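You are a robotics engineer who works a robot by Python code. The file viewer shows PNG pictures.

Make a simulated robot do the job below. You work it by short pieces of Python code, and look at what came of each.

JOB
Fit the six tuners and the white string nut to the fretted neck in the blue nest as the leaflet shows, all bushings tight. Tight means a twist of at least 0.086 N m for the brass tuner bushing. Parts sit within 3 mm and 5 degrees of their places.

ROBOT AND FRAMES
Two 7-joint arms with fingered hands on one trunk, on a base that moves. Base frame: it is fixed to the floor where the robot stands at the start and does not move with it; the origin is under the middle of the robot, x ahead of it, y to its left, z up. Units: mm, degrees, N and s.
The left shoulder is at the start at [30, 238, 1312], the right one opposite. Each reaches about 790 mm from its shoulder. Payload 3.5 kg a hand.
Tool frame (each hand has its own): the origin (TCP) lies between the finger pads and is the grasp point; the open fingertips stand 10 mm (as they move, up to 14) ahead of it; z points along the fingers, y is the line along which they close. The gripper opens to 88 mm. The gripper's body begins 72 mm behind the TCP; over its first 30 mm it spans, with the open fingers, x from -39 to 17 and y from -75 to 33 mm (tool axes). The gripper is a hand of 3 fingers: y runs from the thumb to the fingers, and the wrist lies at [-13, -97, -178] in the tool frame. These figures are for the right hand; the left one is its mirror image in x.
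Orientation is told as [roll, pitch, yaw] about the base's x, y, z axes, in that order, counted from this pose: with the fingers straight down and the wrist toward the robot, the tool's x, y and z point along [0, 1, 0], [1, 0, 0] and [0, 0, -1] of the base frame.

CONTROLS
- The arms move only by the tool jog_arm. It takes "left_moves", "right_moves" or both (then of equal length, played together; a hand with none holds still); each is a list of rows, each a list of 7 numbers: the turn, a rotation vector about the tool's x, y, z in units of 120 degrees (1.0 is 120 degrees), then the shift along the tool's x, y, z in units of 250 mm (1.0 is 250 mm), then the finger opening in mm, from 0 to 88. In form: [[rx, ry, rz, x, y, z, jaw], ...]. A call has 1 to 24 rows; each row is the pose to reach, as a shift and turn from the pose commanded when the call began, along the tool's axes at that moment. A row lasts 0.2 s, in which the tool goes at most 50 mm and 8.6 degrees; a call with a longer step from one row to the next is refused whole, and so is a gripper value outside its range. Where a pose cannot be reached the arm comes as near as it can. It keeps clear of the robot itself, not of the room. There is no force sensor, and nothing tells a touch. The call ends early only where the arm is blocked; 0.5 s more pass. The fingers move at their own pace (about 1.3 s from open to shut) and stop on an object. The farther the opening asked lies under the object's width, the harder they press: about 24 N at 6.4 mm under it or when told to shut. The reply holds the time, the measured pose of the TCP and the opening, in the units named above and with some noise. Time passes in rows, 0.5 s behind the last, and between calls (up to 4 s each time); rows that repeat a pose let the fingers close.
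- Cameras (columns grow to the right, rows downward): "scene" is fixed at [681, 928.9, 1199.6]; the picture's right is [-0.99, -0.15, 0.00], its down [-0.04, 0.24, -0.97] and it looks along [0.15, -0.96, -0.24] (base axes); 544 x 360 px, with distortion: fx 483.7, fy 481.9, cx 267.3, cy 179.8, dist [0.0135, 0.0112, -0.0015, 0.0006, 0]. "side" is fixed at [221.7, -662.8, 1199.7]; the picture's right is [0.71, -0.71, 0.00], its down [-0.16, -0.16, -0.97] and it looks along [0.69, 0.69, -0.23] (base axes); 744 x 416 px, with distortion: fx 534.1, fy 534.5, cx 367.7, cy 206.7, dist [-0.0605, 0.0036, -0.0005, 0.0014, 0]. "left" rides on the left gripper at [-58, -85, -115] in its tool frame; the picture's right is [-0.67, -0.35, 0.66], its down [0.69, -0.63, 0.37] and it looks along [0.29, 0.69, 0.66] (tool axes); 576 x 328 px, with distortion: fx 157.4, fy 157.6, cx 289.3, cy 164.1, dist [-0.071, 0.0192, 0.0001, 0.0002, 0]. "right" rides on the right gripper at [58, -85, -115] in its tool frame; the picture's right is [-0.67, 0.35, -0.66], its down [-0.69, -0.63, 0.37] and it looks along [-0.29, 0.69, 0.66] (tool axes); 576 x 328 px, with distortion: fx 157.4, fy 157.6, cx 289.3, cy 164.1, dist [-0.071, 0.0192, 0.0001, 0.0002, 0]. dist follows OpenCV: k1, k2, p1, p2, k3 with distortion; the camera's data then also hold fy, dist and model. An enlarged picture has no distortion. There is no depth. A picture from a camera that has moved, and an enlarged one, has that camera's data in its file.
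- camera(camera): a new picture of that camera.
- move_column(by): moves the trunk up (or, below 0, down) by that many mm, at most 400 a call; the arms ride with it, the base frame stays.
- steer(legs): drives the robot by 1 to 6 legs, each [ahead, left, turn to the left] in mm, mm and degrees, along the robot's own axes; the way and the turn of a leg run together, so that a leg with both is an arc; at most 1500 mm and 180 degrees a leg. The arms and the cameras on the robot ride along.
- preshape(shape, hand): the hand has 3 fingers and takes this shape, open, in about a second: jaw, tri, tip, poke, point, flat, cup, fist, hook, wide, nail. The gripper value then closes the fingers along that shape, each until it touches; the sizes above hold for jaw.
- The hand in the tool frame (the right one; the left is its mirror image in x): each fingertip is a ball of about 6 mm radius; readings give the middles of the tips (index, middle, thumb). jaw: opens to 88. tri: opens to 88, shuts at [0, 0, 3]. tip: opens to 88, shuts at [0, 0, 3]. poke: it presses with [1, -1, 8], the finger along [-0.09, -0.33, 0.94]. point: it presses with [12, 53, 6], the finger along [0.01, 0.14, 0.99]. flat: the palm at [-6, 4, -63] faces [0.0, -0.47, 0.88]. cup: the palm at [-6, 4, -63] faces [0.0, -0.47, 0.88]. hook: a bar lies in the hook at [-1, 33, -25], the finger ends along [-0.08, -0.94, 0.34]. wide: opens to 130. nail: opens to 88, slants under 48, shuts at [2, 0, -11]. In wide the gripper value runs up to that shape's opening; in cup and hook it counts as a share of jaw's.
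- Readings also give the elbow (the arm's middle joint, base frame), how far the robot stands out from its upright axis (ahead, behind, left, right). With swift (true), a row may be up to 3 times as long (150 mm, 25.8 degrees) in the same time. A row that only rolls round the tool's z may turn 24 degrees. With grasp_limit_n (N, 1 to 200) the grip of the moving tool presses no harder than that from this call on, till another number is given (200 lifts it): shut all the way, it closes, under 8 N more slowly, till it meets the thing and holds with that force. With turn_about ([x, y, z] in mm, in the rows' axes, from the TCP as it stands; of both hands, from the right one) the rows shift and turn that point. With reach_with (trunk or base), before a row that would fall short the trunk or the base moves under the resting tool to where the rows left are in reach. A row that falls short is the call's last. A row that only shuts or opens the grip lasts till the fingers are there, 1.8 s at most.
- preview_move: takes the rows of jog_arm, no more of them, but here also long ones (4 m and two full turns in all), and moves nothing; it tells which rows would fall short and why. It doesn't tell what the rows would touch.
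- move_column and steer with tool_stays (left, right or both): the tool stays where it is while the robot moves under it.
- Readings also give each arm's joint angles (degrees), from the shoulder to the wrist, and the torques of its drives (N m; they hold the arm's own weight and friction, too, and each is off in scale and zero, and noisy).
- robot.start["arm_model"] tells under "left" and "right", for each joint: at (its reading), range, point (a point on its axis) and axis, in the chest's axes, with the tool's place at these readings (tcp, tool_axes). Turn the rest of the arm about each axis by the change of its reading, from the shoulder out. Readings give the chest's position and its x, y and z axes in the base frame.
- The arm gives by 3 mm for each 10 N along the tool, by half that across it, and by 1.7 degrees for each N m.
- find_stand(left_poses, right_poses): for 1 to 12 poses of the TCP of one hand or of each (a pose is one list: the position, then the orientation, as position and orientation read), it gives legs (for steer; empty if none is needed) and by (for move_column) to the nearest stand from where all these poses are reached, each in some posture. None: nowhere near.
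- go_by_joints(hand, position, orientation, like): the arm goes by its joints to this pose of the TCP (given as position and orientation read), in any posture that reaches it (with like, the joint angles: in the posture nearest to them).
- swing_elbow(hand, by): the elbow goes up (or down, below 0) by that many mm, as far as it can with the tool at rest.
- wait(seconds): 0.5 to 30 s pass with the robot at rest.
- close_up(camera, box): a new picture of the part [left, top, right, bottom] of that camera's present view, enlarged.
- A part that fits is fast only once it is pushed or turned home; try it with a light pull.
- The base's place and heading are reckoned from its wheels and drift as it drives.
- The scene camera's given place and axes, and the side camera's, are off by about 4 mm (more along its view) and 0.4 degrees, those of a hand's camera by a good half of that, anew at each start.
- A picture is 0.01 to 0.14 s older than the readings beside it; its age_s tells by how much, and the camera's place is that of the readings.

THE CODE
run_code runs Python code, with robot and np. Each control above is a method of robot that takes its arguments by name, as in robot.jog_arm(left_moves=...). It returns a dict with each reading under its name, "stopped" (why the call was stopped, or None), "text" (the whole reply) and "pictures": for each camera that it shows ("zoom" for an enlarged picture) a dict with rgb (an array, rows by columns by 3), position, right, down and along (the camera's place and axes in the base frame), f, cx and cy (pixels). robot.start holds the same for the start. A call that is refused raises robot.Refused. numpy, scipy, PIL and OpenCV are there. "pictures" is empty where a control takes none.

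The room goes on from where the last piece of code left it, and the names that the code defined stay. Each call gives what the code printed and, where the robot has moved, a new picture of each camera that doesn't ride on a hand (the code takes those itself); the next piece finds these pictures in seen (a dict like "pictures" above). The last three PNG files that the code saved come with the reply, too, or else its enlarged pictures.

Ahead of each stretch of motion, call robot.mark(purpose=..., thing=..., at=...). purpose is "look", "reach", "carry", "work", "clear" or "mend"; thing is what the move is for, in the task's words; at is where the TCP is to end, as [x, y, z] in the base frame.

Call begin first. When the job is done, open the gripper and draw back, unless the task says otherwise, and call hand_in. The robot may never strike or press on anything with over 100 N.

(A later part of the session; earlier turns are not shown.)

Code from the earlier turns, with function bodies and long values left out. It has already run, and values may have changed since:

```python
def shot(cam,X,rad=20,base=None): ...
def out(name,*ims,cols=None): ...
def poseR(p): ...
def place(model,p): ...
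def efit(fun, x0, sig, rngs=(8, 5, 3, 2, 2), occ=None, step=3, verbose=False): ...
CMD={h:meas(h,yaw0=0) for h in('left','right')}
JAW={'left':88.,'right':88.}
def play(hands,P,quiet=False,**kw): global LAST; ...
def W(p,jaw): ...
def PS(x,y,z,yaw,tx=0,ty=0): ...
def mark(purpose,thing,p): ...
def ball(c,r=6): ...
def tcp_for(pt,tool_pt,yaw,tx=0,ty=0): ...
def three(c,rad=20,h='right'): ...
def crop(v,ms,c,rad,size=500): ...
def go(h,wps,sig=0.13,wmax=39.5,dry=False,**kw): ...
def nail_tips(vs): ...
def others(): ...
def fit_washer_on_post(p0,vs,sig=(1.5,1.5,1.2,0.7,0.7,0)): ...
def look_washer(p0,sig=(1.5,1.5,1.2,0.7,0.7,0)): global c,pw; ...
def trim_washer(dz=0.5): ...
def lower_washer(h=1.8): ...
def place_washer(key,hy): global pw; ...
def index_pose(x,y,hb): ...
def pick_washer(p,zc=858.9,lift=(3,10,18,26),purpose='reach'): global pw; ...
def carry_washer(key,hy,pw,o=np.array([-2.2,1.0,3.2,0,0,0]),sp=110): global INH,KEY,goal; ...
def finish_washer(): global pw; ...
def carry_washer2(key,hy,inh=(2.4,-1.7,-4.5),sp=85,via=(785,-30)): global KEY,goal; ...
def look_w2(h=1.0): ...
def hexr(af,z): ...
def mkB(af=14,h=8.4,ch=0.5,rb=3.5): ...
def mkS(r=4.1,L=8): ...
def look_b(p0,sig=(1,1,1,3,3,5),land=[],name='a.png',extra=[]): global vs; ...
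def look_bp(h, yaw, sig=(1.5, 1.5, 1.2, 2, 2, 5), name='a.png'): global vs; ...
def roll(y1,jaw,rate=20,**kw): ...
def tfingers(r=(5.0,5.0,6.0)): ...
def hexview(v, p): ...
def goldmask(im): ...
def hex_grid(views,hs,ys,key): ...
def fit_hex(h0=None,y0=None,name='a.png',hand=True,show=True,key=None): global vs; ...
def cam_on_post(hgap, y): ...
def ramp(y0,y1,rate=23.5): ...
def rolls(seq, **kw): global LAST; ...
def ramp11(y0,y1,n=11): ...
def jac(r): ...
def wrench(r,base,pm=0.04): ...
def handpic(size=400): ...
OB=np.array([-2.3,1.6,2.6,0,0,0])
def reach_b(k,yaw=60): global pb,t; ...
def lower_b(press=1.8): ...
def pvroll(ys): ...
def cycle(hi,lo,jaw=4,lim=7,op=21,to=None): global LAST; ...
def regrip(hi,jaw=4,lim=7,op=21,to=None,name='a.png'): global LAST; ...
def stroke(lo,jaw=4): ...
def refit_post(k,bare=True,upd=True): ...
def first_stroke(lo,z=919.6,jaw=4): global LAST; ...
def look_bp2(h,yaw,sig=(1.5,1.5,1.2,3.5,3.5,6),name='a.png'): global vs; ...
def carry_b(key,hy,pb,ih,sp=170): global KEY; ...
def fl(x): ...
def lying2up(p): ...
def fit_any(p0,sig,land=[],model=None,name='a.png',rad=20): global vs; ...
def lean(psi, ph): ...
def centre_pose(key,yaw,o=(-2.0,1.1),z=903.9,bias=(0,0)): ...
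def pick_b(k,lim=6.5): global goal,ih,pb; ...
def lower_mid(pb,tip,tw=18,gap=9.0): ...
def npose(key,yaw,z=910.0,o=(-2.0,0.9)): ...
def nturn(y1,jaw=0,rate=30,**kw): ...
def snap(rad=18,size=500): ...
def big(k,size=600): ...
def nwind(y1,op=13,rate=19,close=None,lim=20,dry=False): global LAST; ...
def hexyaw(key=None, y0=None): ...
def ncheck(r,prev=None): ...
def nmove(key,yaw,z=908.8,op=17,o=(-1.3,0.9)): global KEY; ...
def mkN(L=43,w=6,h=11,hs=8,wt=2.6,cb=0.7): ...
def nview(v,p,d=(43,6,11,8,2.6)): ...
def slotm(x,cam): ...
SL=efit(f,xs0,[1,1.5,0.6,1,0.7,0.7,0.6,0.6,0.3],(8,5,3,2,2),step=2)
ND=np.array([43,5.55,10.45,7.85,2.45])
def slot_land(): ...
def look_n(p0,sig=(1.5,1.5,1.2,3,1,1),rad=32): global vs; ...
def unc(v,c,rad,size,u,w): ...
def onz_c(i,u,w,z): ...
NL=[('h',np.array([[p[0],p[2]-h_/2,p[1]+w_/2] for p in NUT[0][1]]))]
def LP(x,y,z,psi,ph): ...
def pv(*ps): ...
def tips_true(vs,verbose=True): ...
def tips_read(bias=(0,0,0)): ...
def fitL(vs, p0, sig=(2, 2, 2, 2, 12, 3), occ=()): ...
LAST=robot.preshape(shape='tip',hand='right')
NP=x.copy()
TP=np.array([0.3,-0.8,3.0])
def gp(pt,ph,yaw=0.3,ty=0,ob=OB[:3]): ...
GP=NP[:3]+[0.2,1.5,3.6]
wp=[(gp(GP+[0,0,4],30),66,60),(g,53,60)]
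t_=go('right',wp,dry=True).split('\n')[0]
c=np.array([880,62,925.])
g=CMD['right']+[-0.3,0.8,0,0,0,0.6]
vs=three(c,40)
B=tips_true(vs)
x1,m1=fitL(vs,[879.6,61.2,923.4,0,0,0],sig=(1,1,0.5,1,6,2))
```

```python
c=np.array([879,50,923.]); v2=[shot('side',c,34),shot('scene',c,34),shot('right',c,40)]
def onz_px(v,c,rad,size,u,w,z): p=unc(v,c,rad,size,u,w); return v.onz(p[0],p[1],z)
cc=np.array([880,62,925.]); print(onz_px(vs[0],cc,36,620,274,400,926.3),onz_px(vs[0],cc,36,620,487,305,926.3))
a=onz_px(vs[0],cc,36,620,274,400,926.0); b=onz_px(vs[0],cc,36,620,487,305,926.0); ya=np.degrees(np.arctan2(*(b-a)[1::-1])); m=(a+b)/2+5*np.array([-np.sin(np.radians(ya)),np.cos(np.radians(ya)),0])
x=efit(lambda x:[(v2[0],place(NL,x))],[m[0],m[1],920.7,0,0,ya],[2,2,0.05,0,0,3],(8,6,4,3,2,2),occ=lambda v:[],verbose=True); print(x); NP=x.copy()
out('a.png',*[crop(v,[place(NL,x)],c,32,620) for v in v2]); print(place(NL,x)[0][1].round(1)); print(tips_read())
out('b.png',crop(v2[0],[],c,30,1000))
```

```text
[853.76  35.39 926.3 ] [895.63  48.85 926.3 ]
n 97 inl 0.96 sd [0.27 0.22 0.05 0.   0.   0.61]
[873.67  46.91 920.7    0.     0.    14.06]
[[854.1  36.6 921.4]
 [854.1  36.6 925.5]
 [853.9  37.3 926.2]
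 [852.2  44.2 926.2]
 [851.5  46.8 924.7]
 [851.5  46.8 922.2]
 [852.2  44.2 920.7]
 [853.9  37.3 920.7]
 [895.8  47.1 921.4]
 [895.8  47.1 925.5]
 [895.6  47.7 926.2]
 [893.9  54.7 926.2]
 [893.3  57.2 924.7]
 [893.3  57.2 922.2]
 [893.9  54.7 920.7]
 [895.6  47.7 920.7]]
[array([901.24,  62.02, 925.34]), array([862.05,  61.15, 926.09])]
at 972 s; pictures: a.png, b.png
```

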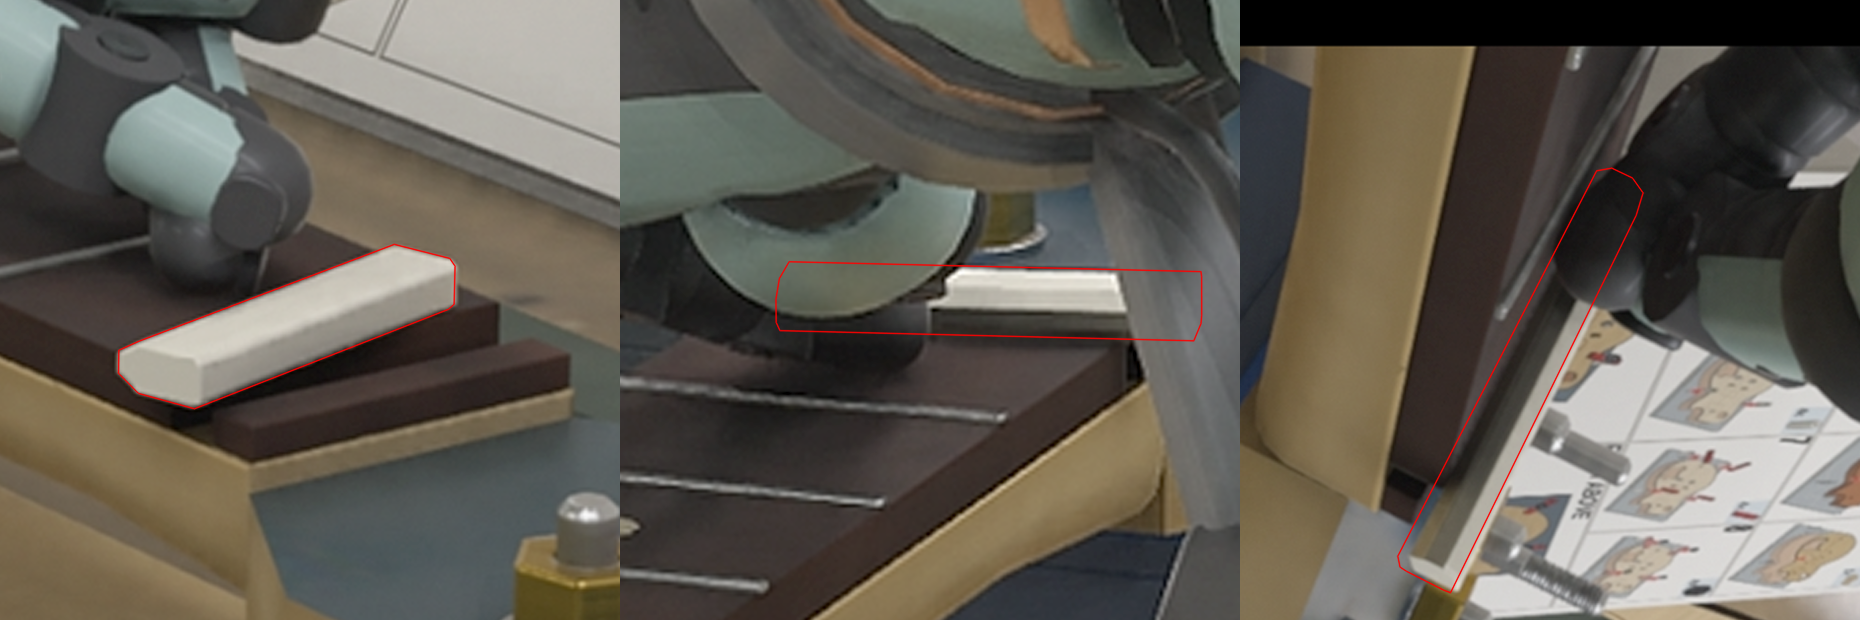

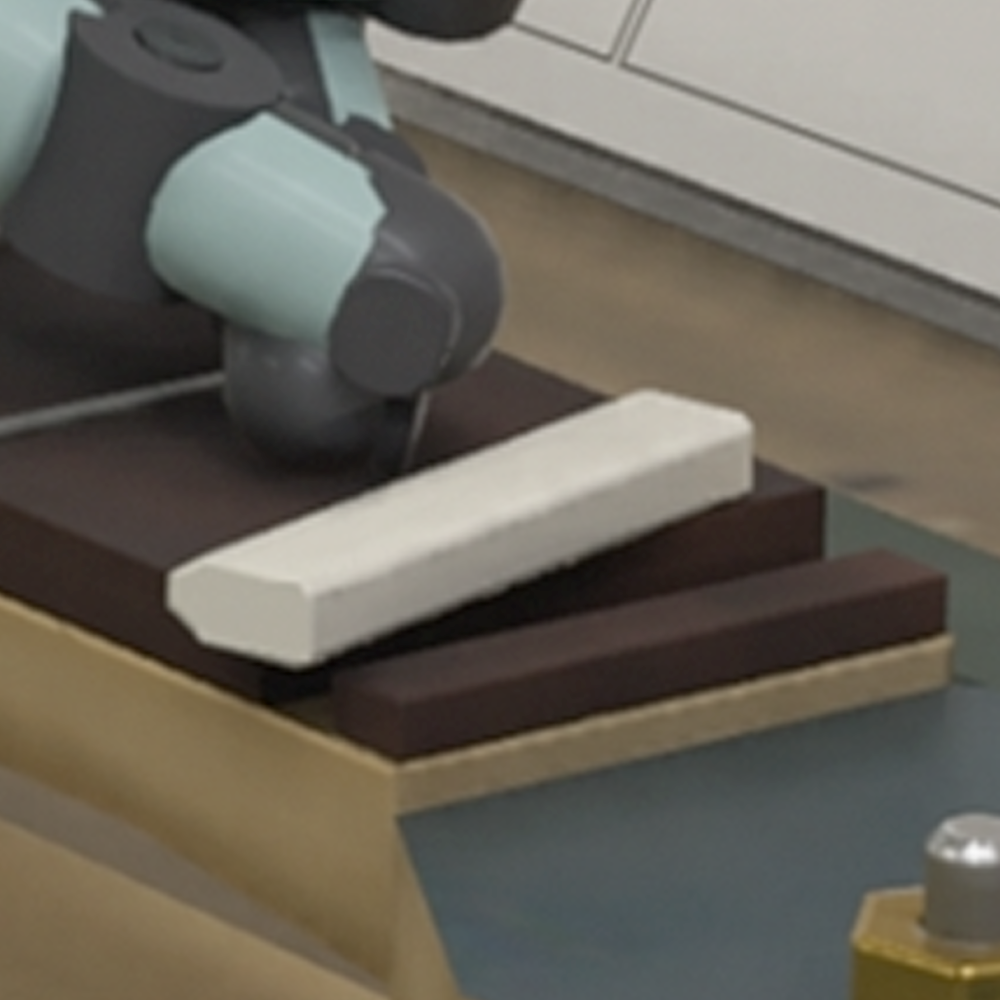

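```python
ctr=NP[:3]+[0.3,0.4,0]+poseR(NP)@np.array([0,-0.8,0])
g=tcp_for(ctr+[1.5,-1.8,0],[-0.3,-0.8,0],NP[5]+0.3); g[2]=913.8; print(g)
p=CMD['right'].copy(); h0=g.copy(); h0[2]=938
wp=[(p+[0,3,8,0,0,0],10,25),(PS(880,58,938,7,-30,0),55,60),(h0,84,60)]
t_=go('right',wp,dry=True).split('\n')[0]; print(t_); assert 'every row' in t_
mark('mend','white string nut',g)
go('right',wp,grasp_limit_n=8)
LAST=robot.preshape(shape='nail',hand='right'); JAW['right']=88.0
h1=g.copy(); h1[2]=923
play(['right'],np.array([W(h0,49),W(h0+[0,0,-1,0,0,0],49),W(h0+[0,0,-4,0,0,0],49),W(h0+[0,0,-10,0,0,0],49),W(h1,49)]))
print(LAST['right_fingertips'])
c=np.array([875,47,928.]); vs=three(c,46); B=nail_tips(vs)
x1,m1=fitL(vs,[873.7,47,923.5,0,0,14],sig=(1.5,1.5,0.7,1.5,5,2))
out('a.png',*[crop(v,[m1]+[[ball(b,5.55)] for b in B],c,44,620) for v in vs])
x=PS(x1[0],x1[1],920.7,x1[5])
for b in B+tips_read(): print(poseR(x).T@(b-x[:3]))
```

```text
[876.37  45.22 913.8    0.     0.    14.36]
every row is in reach
t 980.0 right cmd [876.37  45.22 938.     0.     0.    14.36] meas-cmd [-1.43 -0.54  2.3   0.05 -0.19 -0.16] open 80.5 elbow [ 571. -186. 1136.] q [ 25.  51. -41. 108.  51. -71.  58.]
t 983.0 right cmd [876.37  45.22 923.     0.     0.    14.36] meas-cmd [-1.51 -1.17  2.7   0.1   0.02 -0.16] open 49.0 elbow [ 564. -183. 1126.] q [ 25.  49. -42. 106.  49. -69.  57.]
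[[-0.4, 29.4, -9.9], [-8.4, -3.4, -39.0], [0.5, -30.9, -9.5]]
tip 0 [903.61  52.82 935.39] [ 0.15  1.96 -0.21] 0.4
tip 2 [845.35  38.54 936.71] [0.57 1.6  1.51] 0.64
n 173 inl 0.82 sd [0.19 0.19 0.1  0.28 1.62 0.65]
[873.84  47.73 923.3    0.1   -1.13  13.73]
[30.12 -2.12 14.69]
[-29.86  -2.17  16.01]
[29.51 -3.99 14.9 ]
[-30.79  -3.59  14.5 ]
at 983 s; pictures: scene, side, a.png
```

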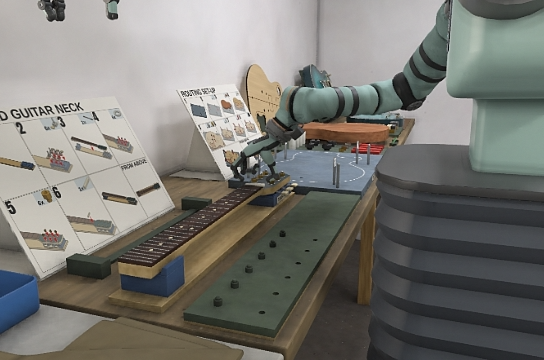

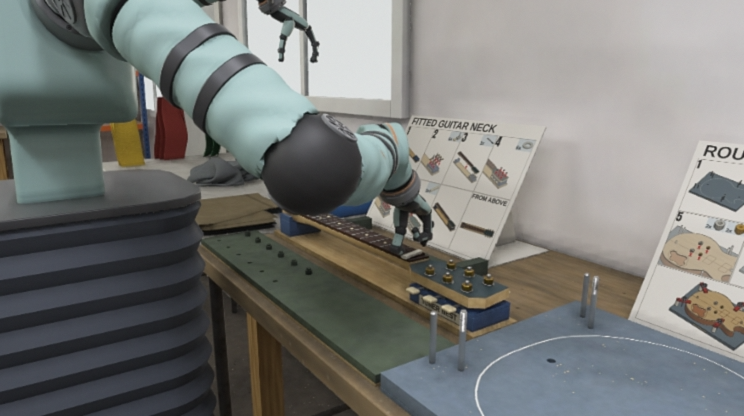

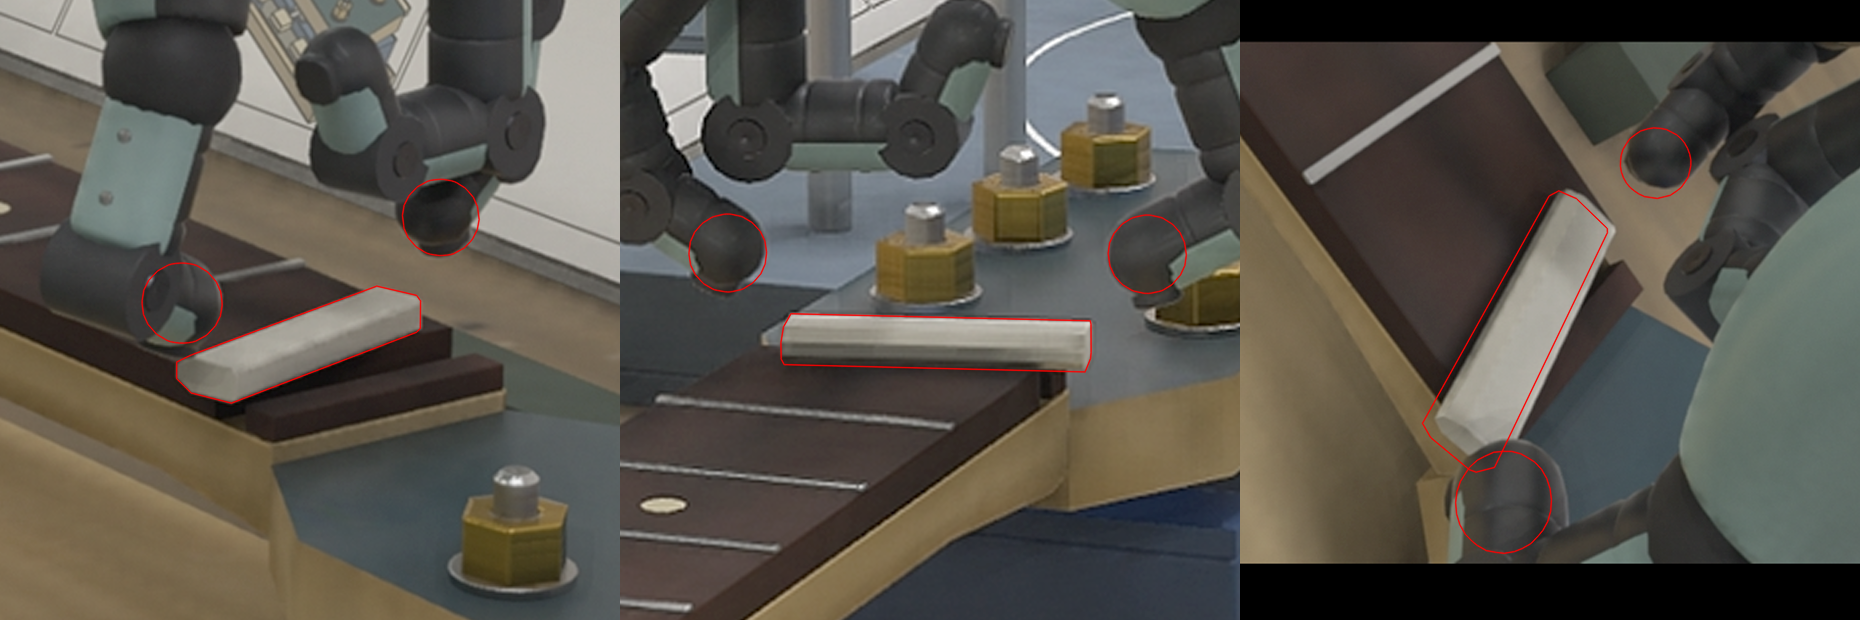

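```python
NP=x.copy()
g=PS(876.3,45.3,914.4,14.1,0.5,-2.2)
go('right',[(g+[0,0,2,0,0,0],49,20),(g,49,10)],quiet=True)
g2=g+[0,0,-1.1,0,0,0]
play(['right'],np.array([W(g,0),W(g+[0,0,-0.7,0,0,0],0),W(g2,0)]),grasp_limit_n=5)
print(LAST['right_fingertips'])
c=np.array([875,47,925.]); vs=three(c,44)
x1,m1=fitL(vs,[873.7,47.5,923.0,0,4,14],sig=(1.5,1.5,0.7,2,7,2))
out('a.png',*[crop(v,[m1],c,40,620) for v in vs])
for b in tips_read(): print(poseR(x).T@(b-x[:3]))
```

```text
t 985.7 right cmd [876.3  45.3 913.3   0.5  -2.2  14.1] meas-cmd [-1.08  1.57  4.2   0.21  0.21  0.  ] open 37.8 elbow [ 561. -181. 1122.] q [ 23.  49. -41. 106.  45. -65.  57.]
[[1.5, 25.1, -11.2], [-7.3, -3.0, -45.0], [1.2, -25.7, -10.9]]
n 136 inl 0.87 sd [0.36 0.21 0.1  0.41 1.81 0.78]
[873.96  47.69 923.33  -0.19  -0.25  13.63]
[25.8   0.46  8.92]
[-24.95  -0.17   6.76]
at 986 s; pictures: scene, side, a.png
```

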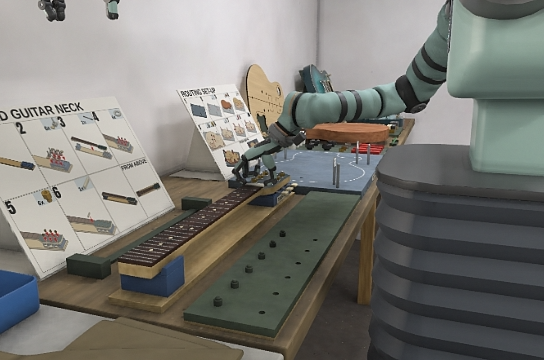

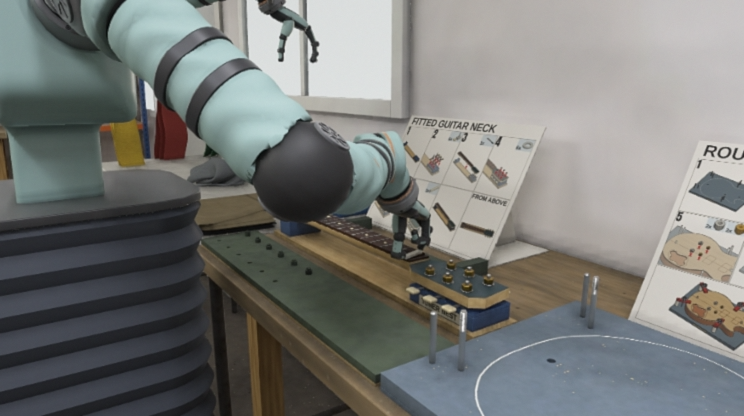

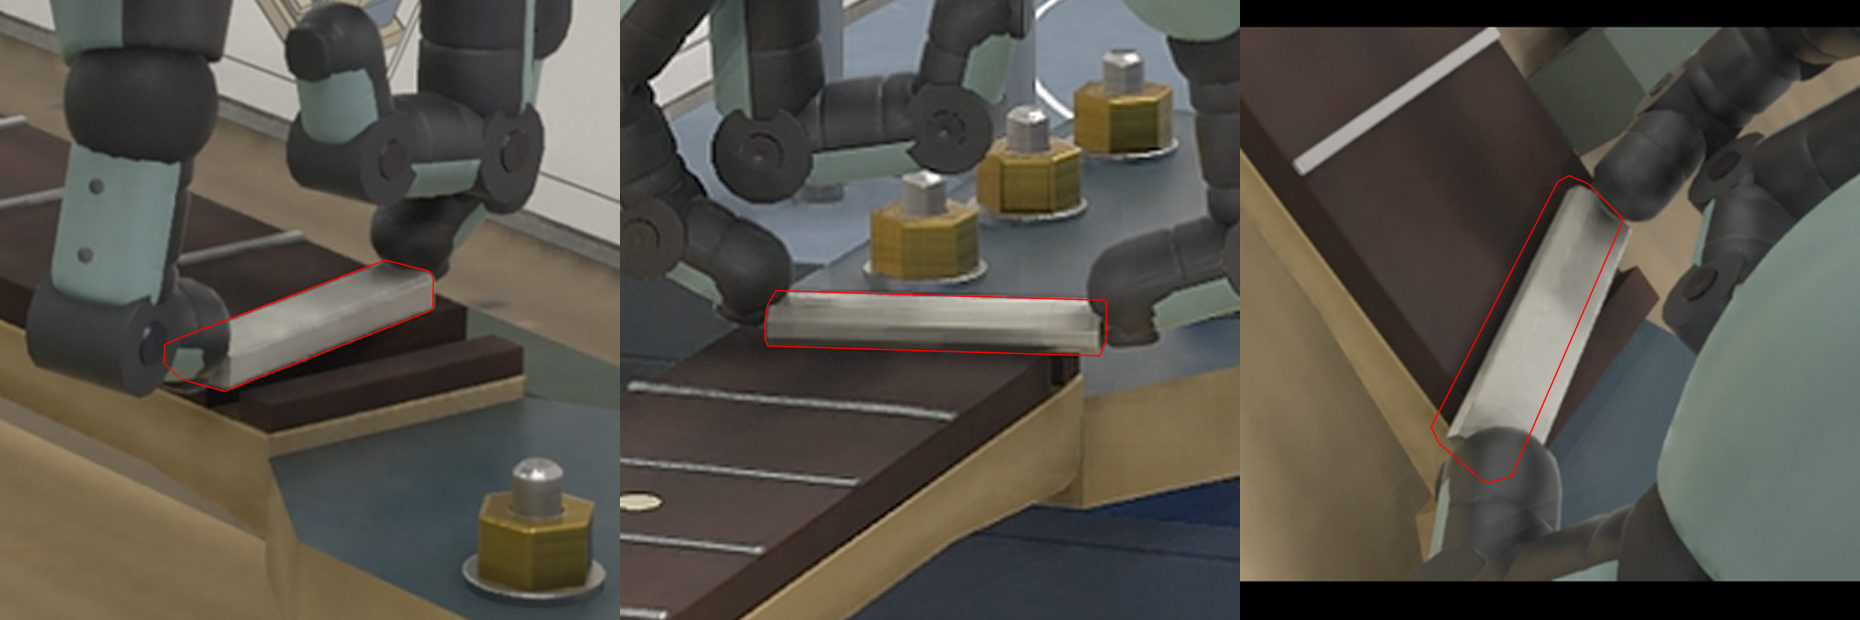

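```python
p=CMD['right'].copy(); e=PS(882.3,50.8,914.6,0.5,0,-0.3)
mark('mend','white string nut',e)
P=np.array([W(p+[0.4,0.4,3.8,-0.2,1.0,-1.0],0),W(PS(879.0,48.0,918.6,7.5,0,-0.3),0),W(PS(881.8,50.4,918.2,1.5,0,-0.3),0),W(e+[0,0,1,0,0,0],0),W(e,0)])
play(['right'],P)
print(LAST['right_fingertips'])
c=np.array([880,50,925.]); vs=three(c,44)
x1,m1=fitL(vs,[880,52,923.6,0,-8,0],sig=(1.5,1.5,0.7,2,8,2))
out('a.png',*[crop(v,[m1],c,40,620) for v in vs])
```

```text
t 987.0 right cmd [882.3  50.8 914.6   0.   -0.3   0.5] meas-cmd [-0.92  0.02  2.8   0.3  -0.3  -0.4 ] open 37.7 elbow [ 569. -157. 1100.] q [ 24.  43. -40. 106.  41. -80.  75.]
[[1.5, 24.4, -11.1], [-6.9, -2.8, -48.7], [1.2, -25.7, -10.9]]
n 141 inl 0.84 sd [0.57 0.22 0.08 0.38 1.3  0.91]
[879.21  51.73 924.1   -0.04 -10.61  -0.41]
at 987 s; pictures: scene, side, a.png
```

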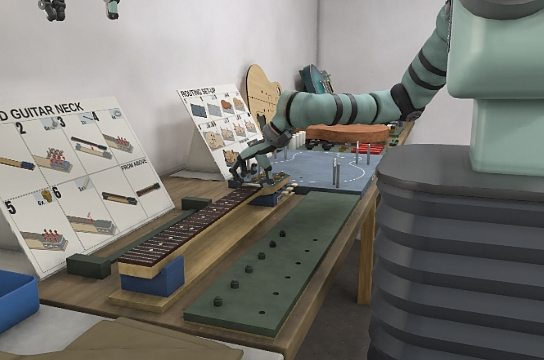

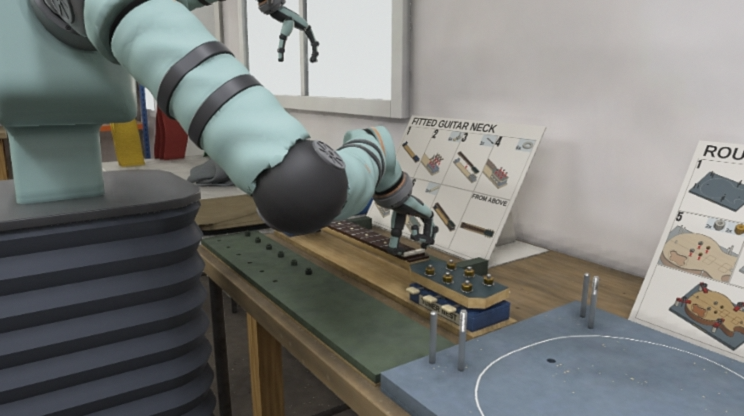

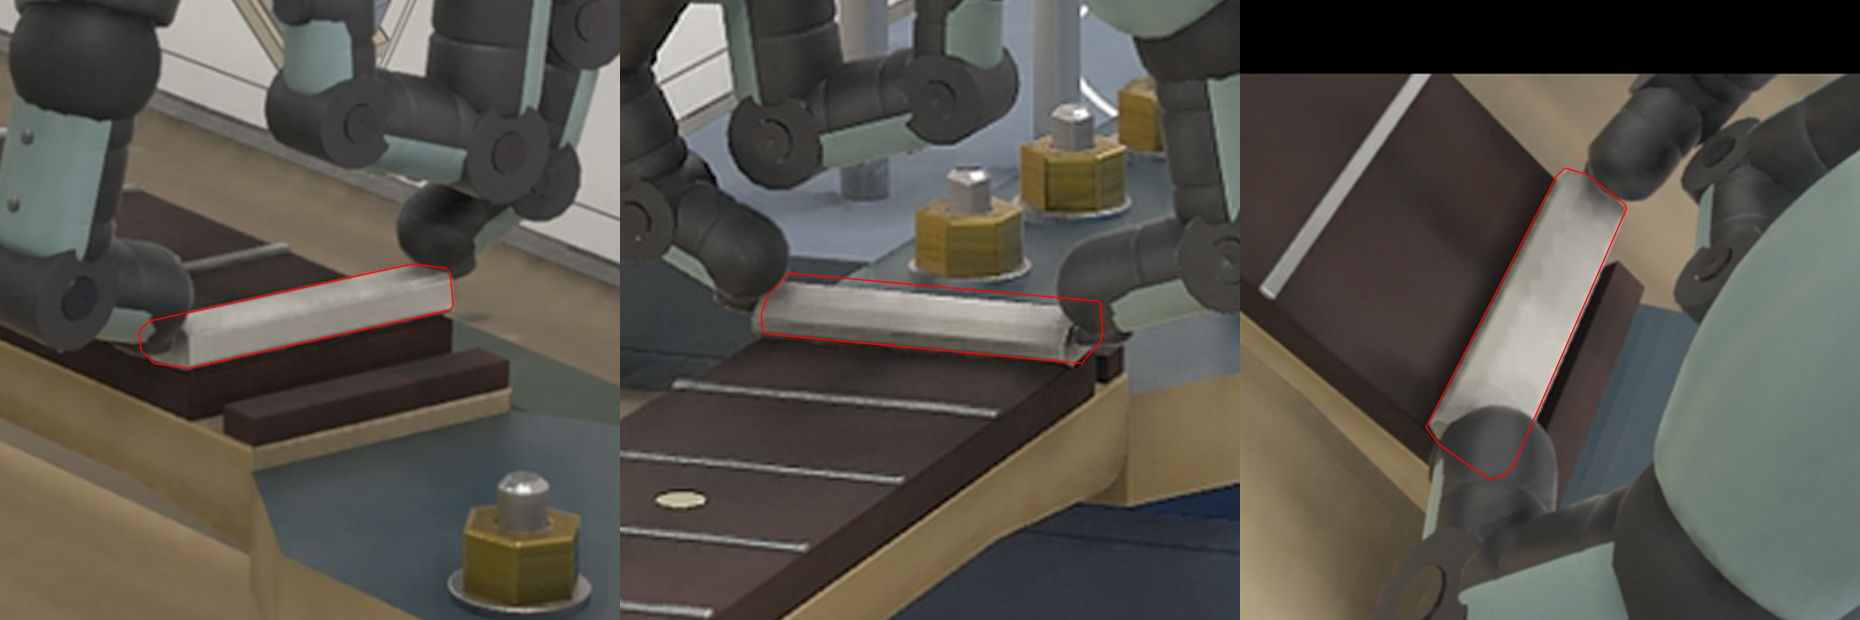

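```python
p=CMD['right'].copy(); s=PS(882.3,62.5,914.8,0.4,0,-0.3)
mark('mend','white string nut',s)
go('right',[(p,47,10,0.35),(p+[0,1,1,0,0,0],47,10,0.15),(s+[0,0.5,3,0,0,0],47,40),(s+[0,0.5,3,0,0,0],22,10,0.45),(s,22,12)],grasp_limit_n=8)
print(LAST['right_fingertips'])
c=np.array([880,55,925.]); vs=three(c,40); B=nail_tips(vs)
x1,m1=fitL(vs,[880,52,923.5,0,0,0],sig=(1.5,1.5,0.3,0.5,2,2))
out('a.png',*[crop(v,[m1]+[[ball(b,5.55)] for b in B],c,36,620) for v in vs]); print(tips_read())
```

```text
t 990.6 right cmd [882.3  62.5 914.8   0.   -0.3   0.4] meas-cmd [-2.22  0.29  2.2   0.2  -0.2  -0.3 ] open 21.7 elbow [ 574. -149. 1098.] q [ 24.  41. -41. 106.  41. -81.  75.]
[[1.4, 16.6, -9.8], [-7.4, -3.6, -39.9], [1.9, -17.5, -10.9]]
tip 0 [897.34  66.28 928.61] [0.76 2.1  1.66] 0.68
tip 2 [864.34  65.09 928.93] [1.86 0.47 1.18] 0.54
n 112 inl 0.75 sd [0.36 0.3  0.12 0.35 1.54 0.99]
[880.04  54.91 923.56   0.01  -1.23  -0.2 ]
[array([896.59,  64.18, 926.95]), array([862.48,  64.62, 927.75])]
at 991 s; pictures: scene, side, a.png
```

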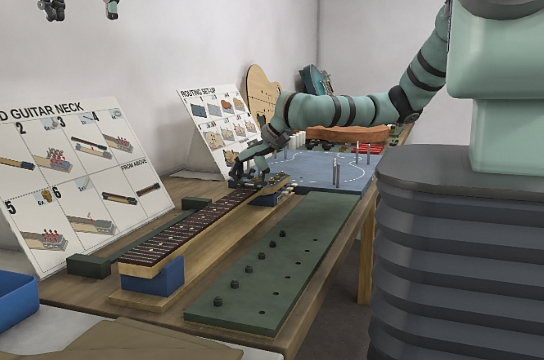

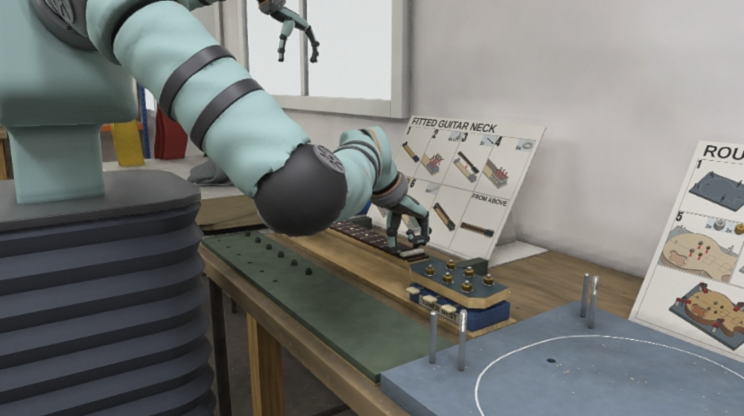

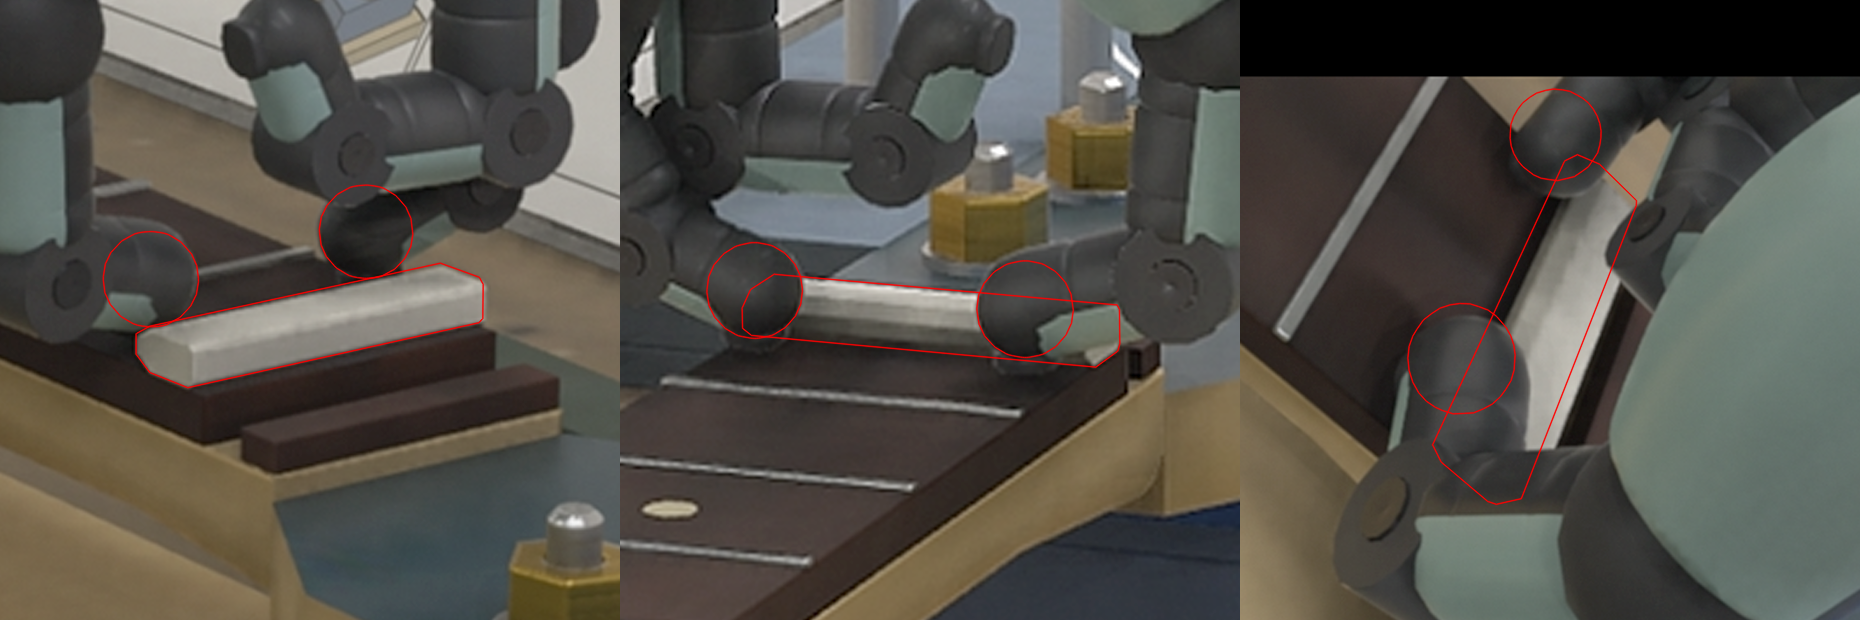

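```python
p=CMD['right'].copy(); e=p+[0,-6.3,-0.5,0,0,0]
mark('mend','white string nut',e+[0,-3,0,0,0,0])
go('right',[(p+[0,-1,-0.5,0,0,0],22,8),(e,22,8)])
print(LAST['right_fingertips'])
c=np.array([880,50,924.]); vs=three(c,36)
x1,m1=fitL(vs,[880,49.3,923.5,0,0,0],sig=(1.5,1.5,0.2,0.3,3,2))
out('a.png',*[crop(v,[m1],c,32,620) for v in vs]); print(tips_read())
```

```text
t 992.1 right cmd [882.3  56.2 914.3   0.   -0.3   0.4] meas-cmd [-2.52 -0.29  3.4   0.3  -0.2  -0.3 ] open 21.7 elbow [ 567. -155. 1103.] q [ 24.  42. -40. 106.  41. -80.  75.]
[[1.4, 16.6, -9.8], [-7.4, -3.6, -39.9], [1.9, -17.5, -10.9]]
n 113 inl 0.87 sd [0.31 0.29 0.11 0.25 1.63 0.83]
[880.47  49.52 923.46  -0.04  -1.21   1.42]
[array([896.29,  57.28, 927.65]), array([862.19,  57.72, 928.46])]
at 992 s; pictures: scene, side, a.png
```

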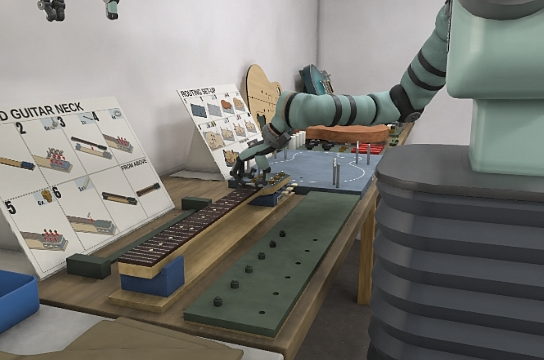

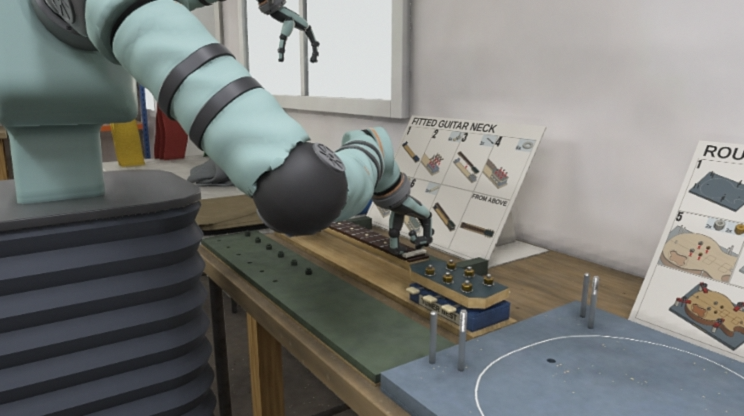

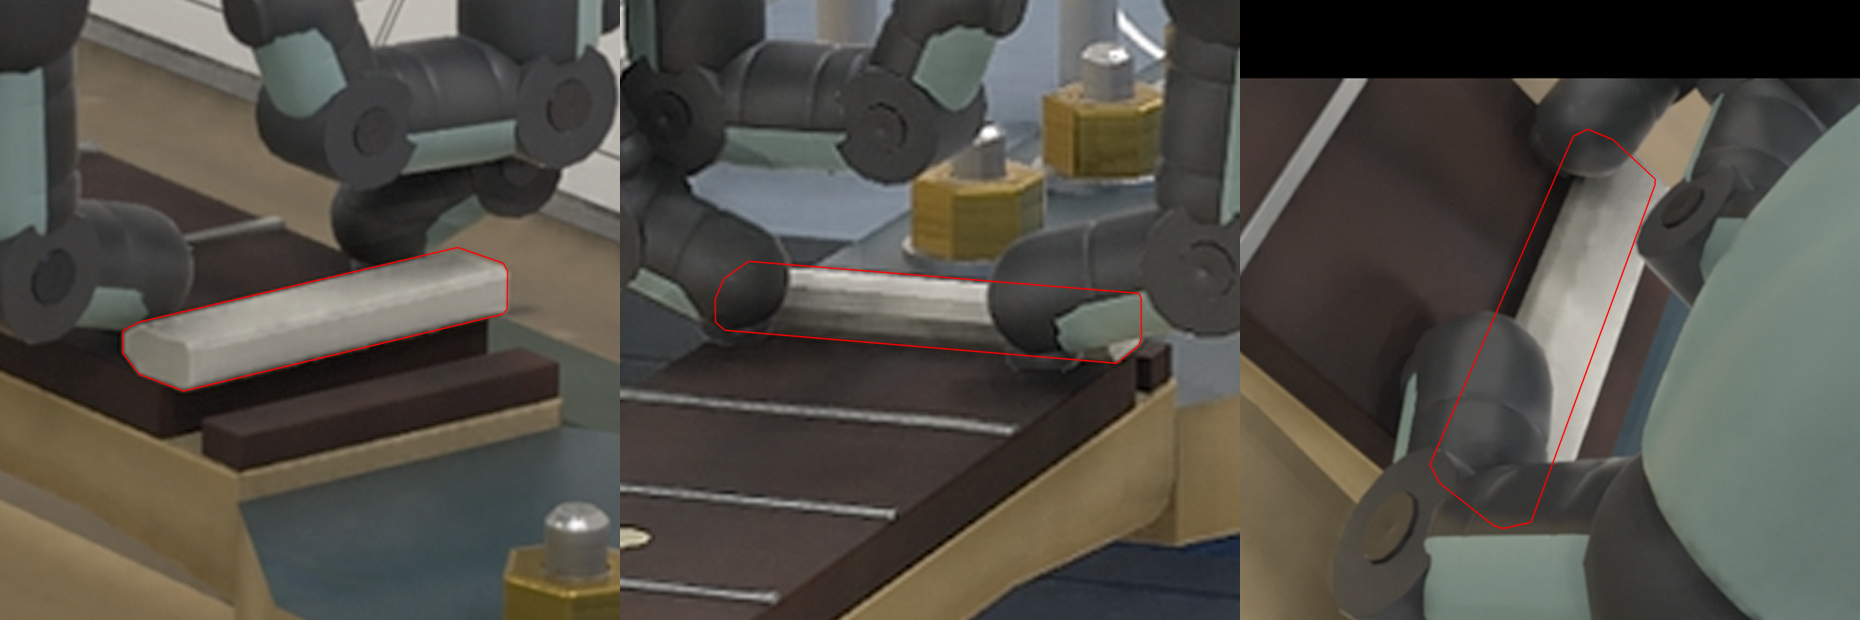

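```python
p=CMD['right'].copy(); e=p+[0,-2.9,0,0,0,-1.7]
go('right',[(p+[0,-0.6,0,0,0,-1.7],22,3),(e,22,4)])
c=np.array([880,47,924.]); vs=three(c,36)
x1,m1=fitL(vs,[880,46.8,923.5,0,0,0],sig=(1.5,1.5,0.5,0.5,10,2))
out('a.png',*[crop(v,[],c,32,620) for v in vs]); print(tips_read())
```

```text
t 993.6 right cmd [882.3  53.3 914.3   0.   -0.3  -1.3] meas-cmd [-0.87 -0.64  2.8   0.3   0.19 -0.2 ] open 21.7 elbow [ 568. -153. 1098.] q [ 23.  42. -40. 105.  41. -82.  76.]
n 113 inl 0.70 sd [0.44 0.26 0.11 0.38 2.3  1.03]
[879.95  44.53 923.18   0.03  18.69  -0.53]
[array([898.05,  53.58, 926.94]), array([863.97,  54.96, 927.98])]
at 994 s; pictures: scene, side, a.png
```

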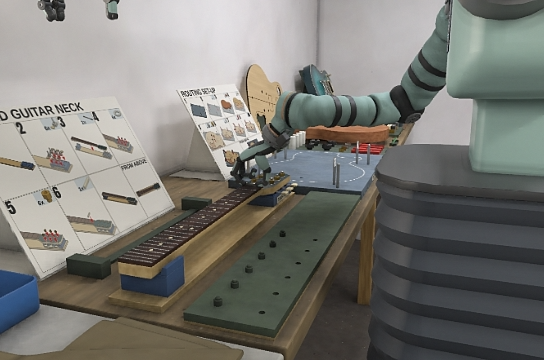

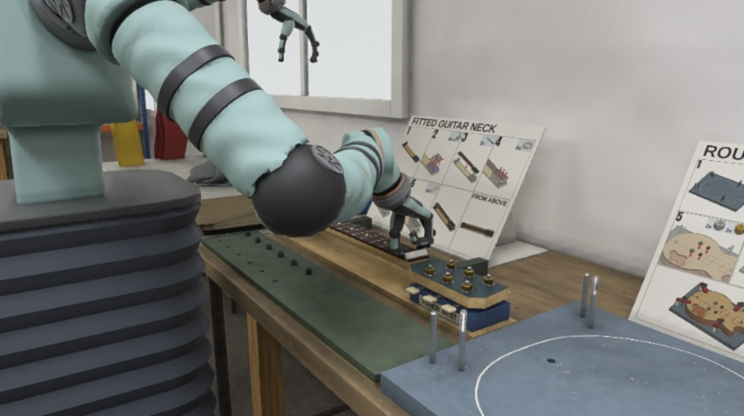

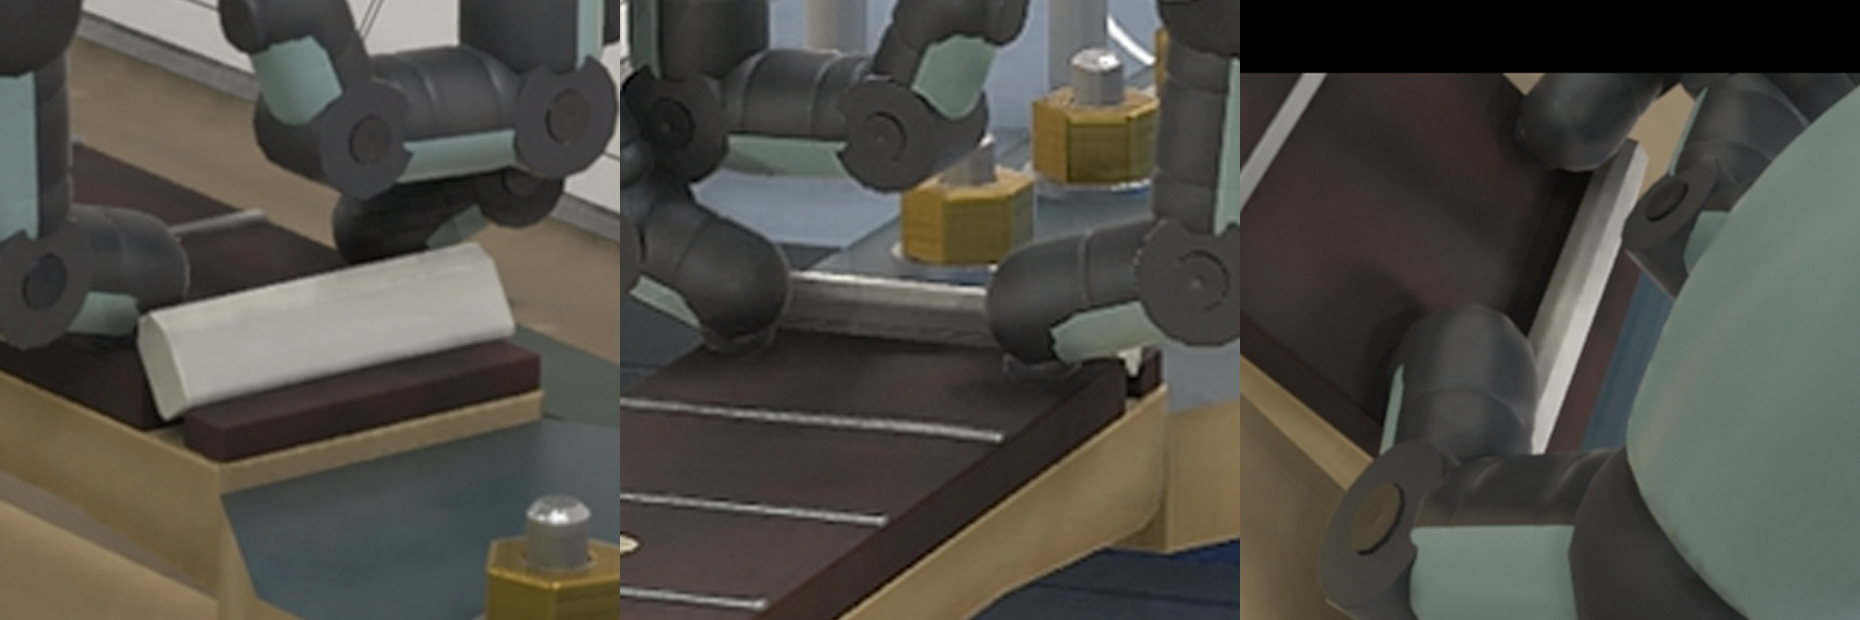

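```python
x1,m1=fitL(vs,[880,45,922.6,0,55,0],sig=(1.5,1.5,1,1,10,2)); NW=x1.copy()
print(m1[0][1][:8].round(2))
v=shot('side',np.array([880,44,922.]),28)
out('a.png',crop(v,[m1,slotm(SL,'side')],np.array([880,44,922.]),24,900),crop(v,[],np.array([862,44,921.]),11,900))
t1=PS(881,46,935,40); 
for psi in(90,-90): print(psi,pv(PS(882,52,932,0),PS(881,44,932,psi/2),PS(881,43,932,psi),PS(881,43,913,psi)))
```

```text
n 113 inl 0.75 sd [0.45 0.31 0.13 0.5  2.02 1.09]
[879.47  44.19 923.62  -0.03  28.58  -0.69]
[[857.93  40.86 919.28]
 [857.9   38.87 922.93]
 [857.91  39.15 923.88]
 [857.98  45.43 927.3 ]
 [858.02  48.46 927.18]
 [858.03  49.63 925.03]
 [858.01  48.09 922.42]
 [857.94  41.81 919.  ]]
90 every row is in reach
-90 every row is in reach
at 994 s; pictures: scene, side, a.png
```

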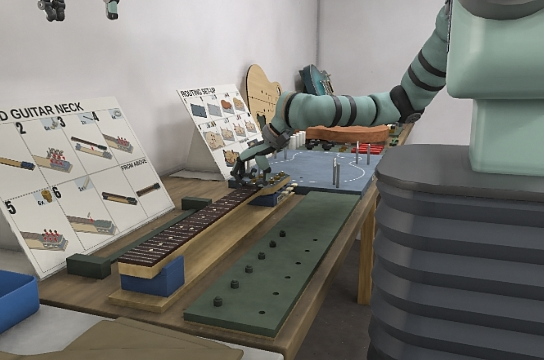

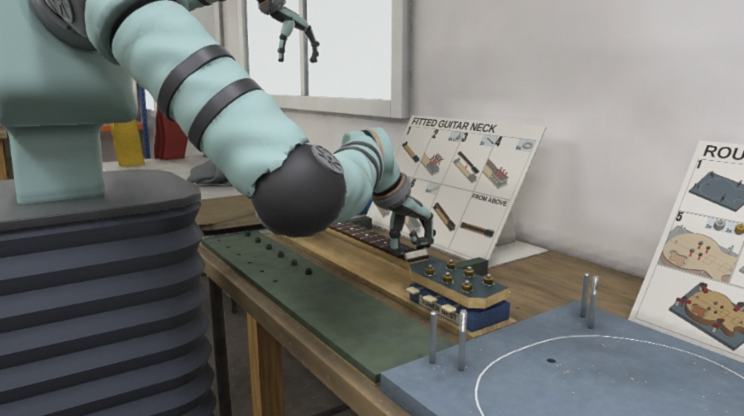

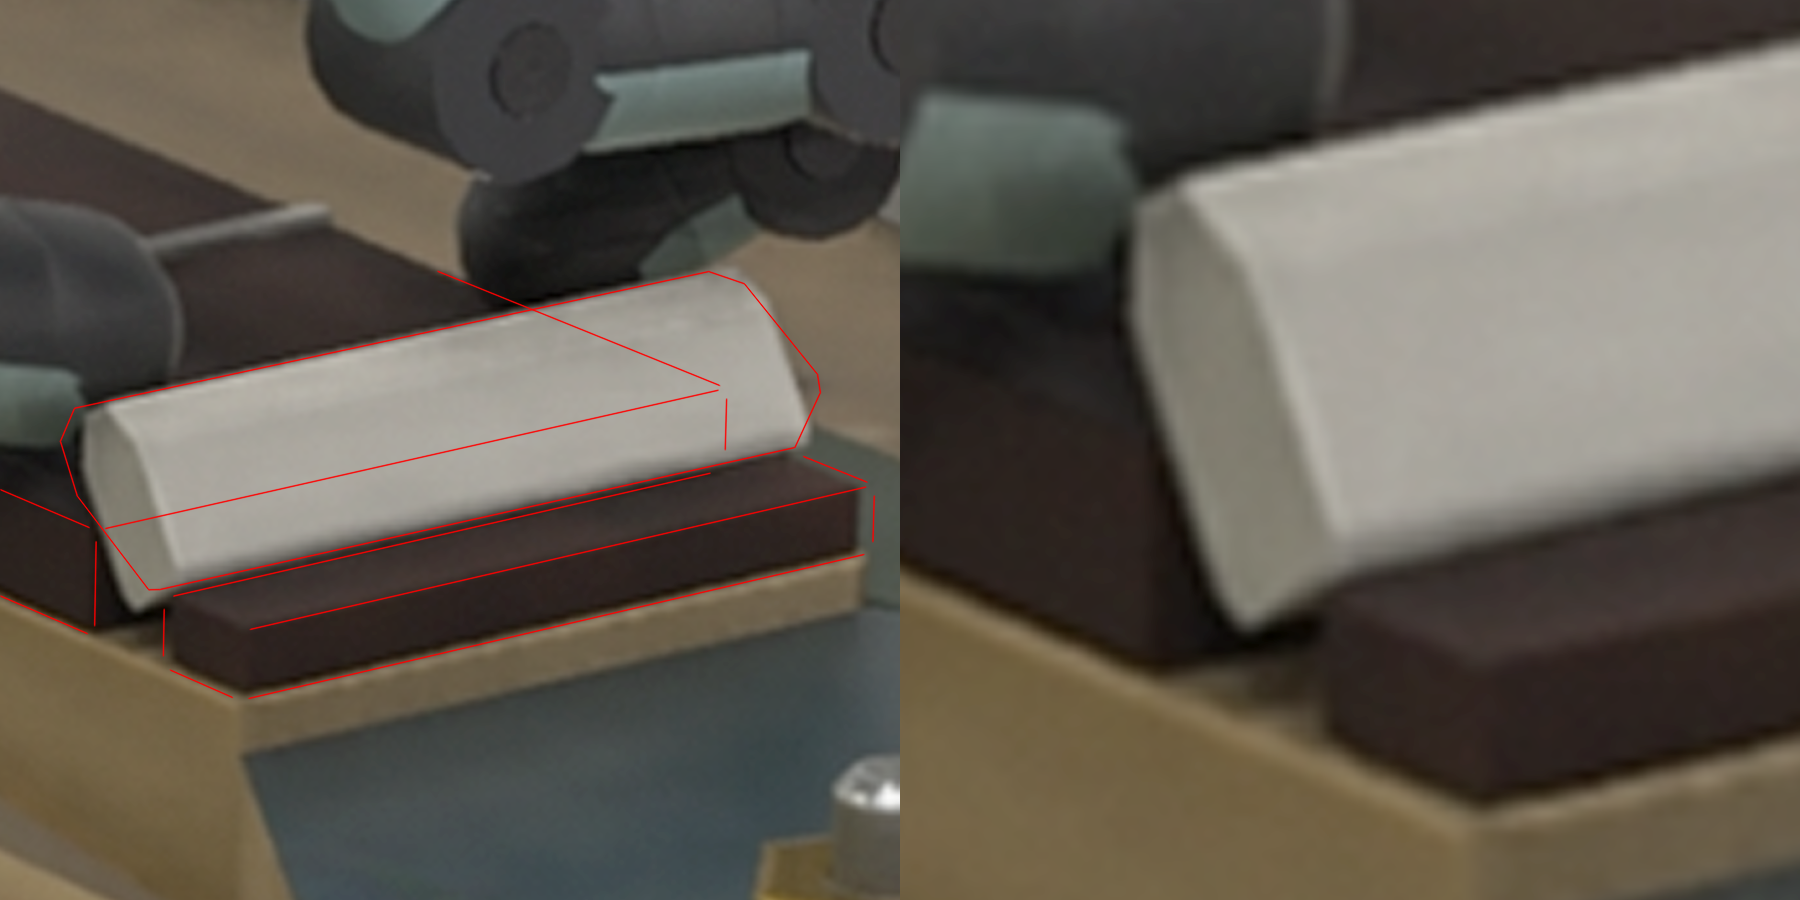

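```python
TN=np.array([1.7,-0.6,-10.8]); MID=np.array([880,45.05,927.0])
g=tcp_for(MID-[-1.5,1.3,3.0],TN,90.3,8,0); print(g)
p=CMD['right'].copy(); h1=g+[0,0,9.5,0,0,0]
wp=[(p+[0,2,12,0,0,0],22,40),(PS(882,48,927,60,5,0),13,60),(h1+[0,0,2,0,0,0],11,60),(h1,11,15)]
t_=go('right',wp,dry=True).split('\n')[0]; print(t_); assert 'every row' in t_
mark('work','white string nut',g)
go('right',wp)
print(LAST['right_fingertips'])
c=np.array([880,44,930.]); vs=three(c,34); B=nail_tips(vs)
def wedge(th,X=880.2):
    t=np.radians(th); d=5.87*np.cos(t)+2.1*np.sin(t); pr=mkN(*ND)[1]
    return [('h',np.array([[X+s*21.5,46.87-((d-z)*np.cos(t)+(y+2.775)*np.sin(t)),920.77-(d-z)*np.sin(t)+(y+2.775)*np.cos(t)] for s in(-1,1) for y,z in pr]))]
out('a.png',*[crop(v,[wedge(60)]+[[ball(b,5.55)] for b in B],c,30,620) for v in vs])
for b in B+tips_read(): print(b[0],46.87-b[1],b[2]-920.77)
```

```text
[883.2   45.86 913.39   8.     0.    90.3 ]
every row is in reach
t 997.1 right cmd [883.2   45.86 922.89   8.     0.    90.3 ] meas-cmd [-1.62  0.82  2.81  0.   -0.06 -0.01] open 12.0 elbow [ 628. -164. 1156.] q [ 39.  48. -45.  72. 129. -78. -60.]
[[1.9, 11.2, -10.8], [-6.5, -3.1, -40.2], [1.8, -12.5, -11.6]]
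tip 0 [878.65  57.01 938.27] [-0.95  0.75  0.32] 0.82
tip 2 [878.36  33.87 936.64] [-1.47  1.2   1.2 ] 0.58
878.6543247282708 -10.135620436715264 17.501944247796246
878.357508815422 12.99594511892343 15.871277364775096
879.6079536141835 -9.388066199340074 17.180333732303893
879.8300236227568 14.191810107878311 14.674317322227353
at 997 s; pictures: scene, side, a.png
```

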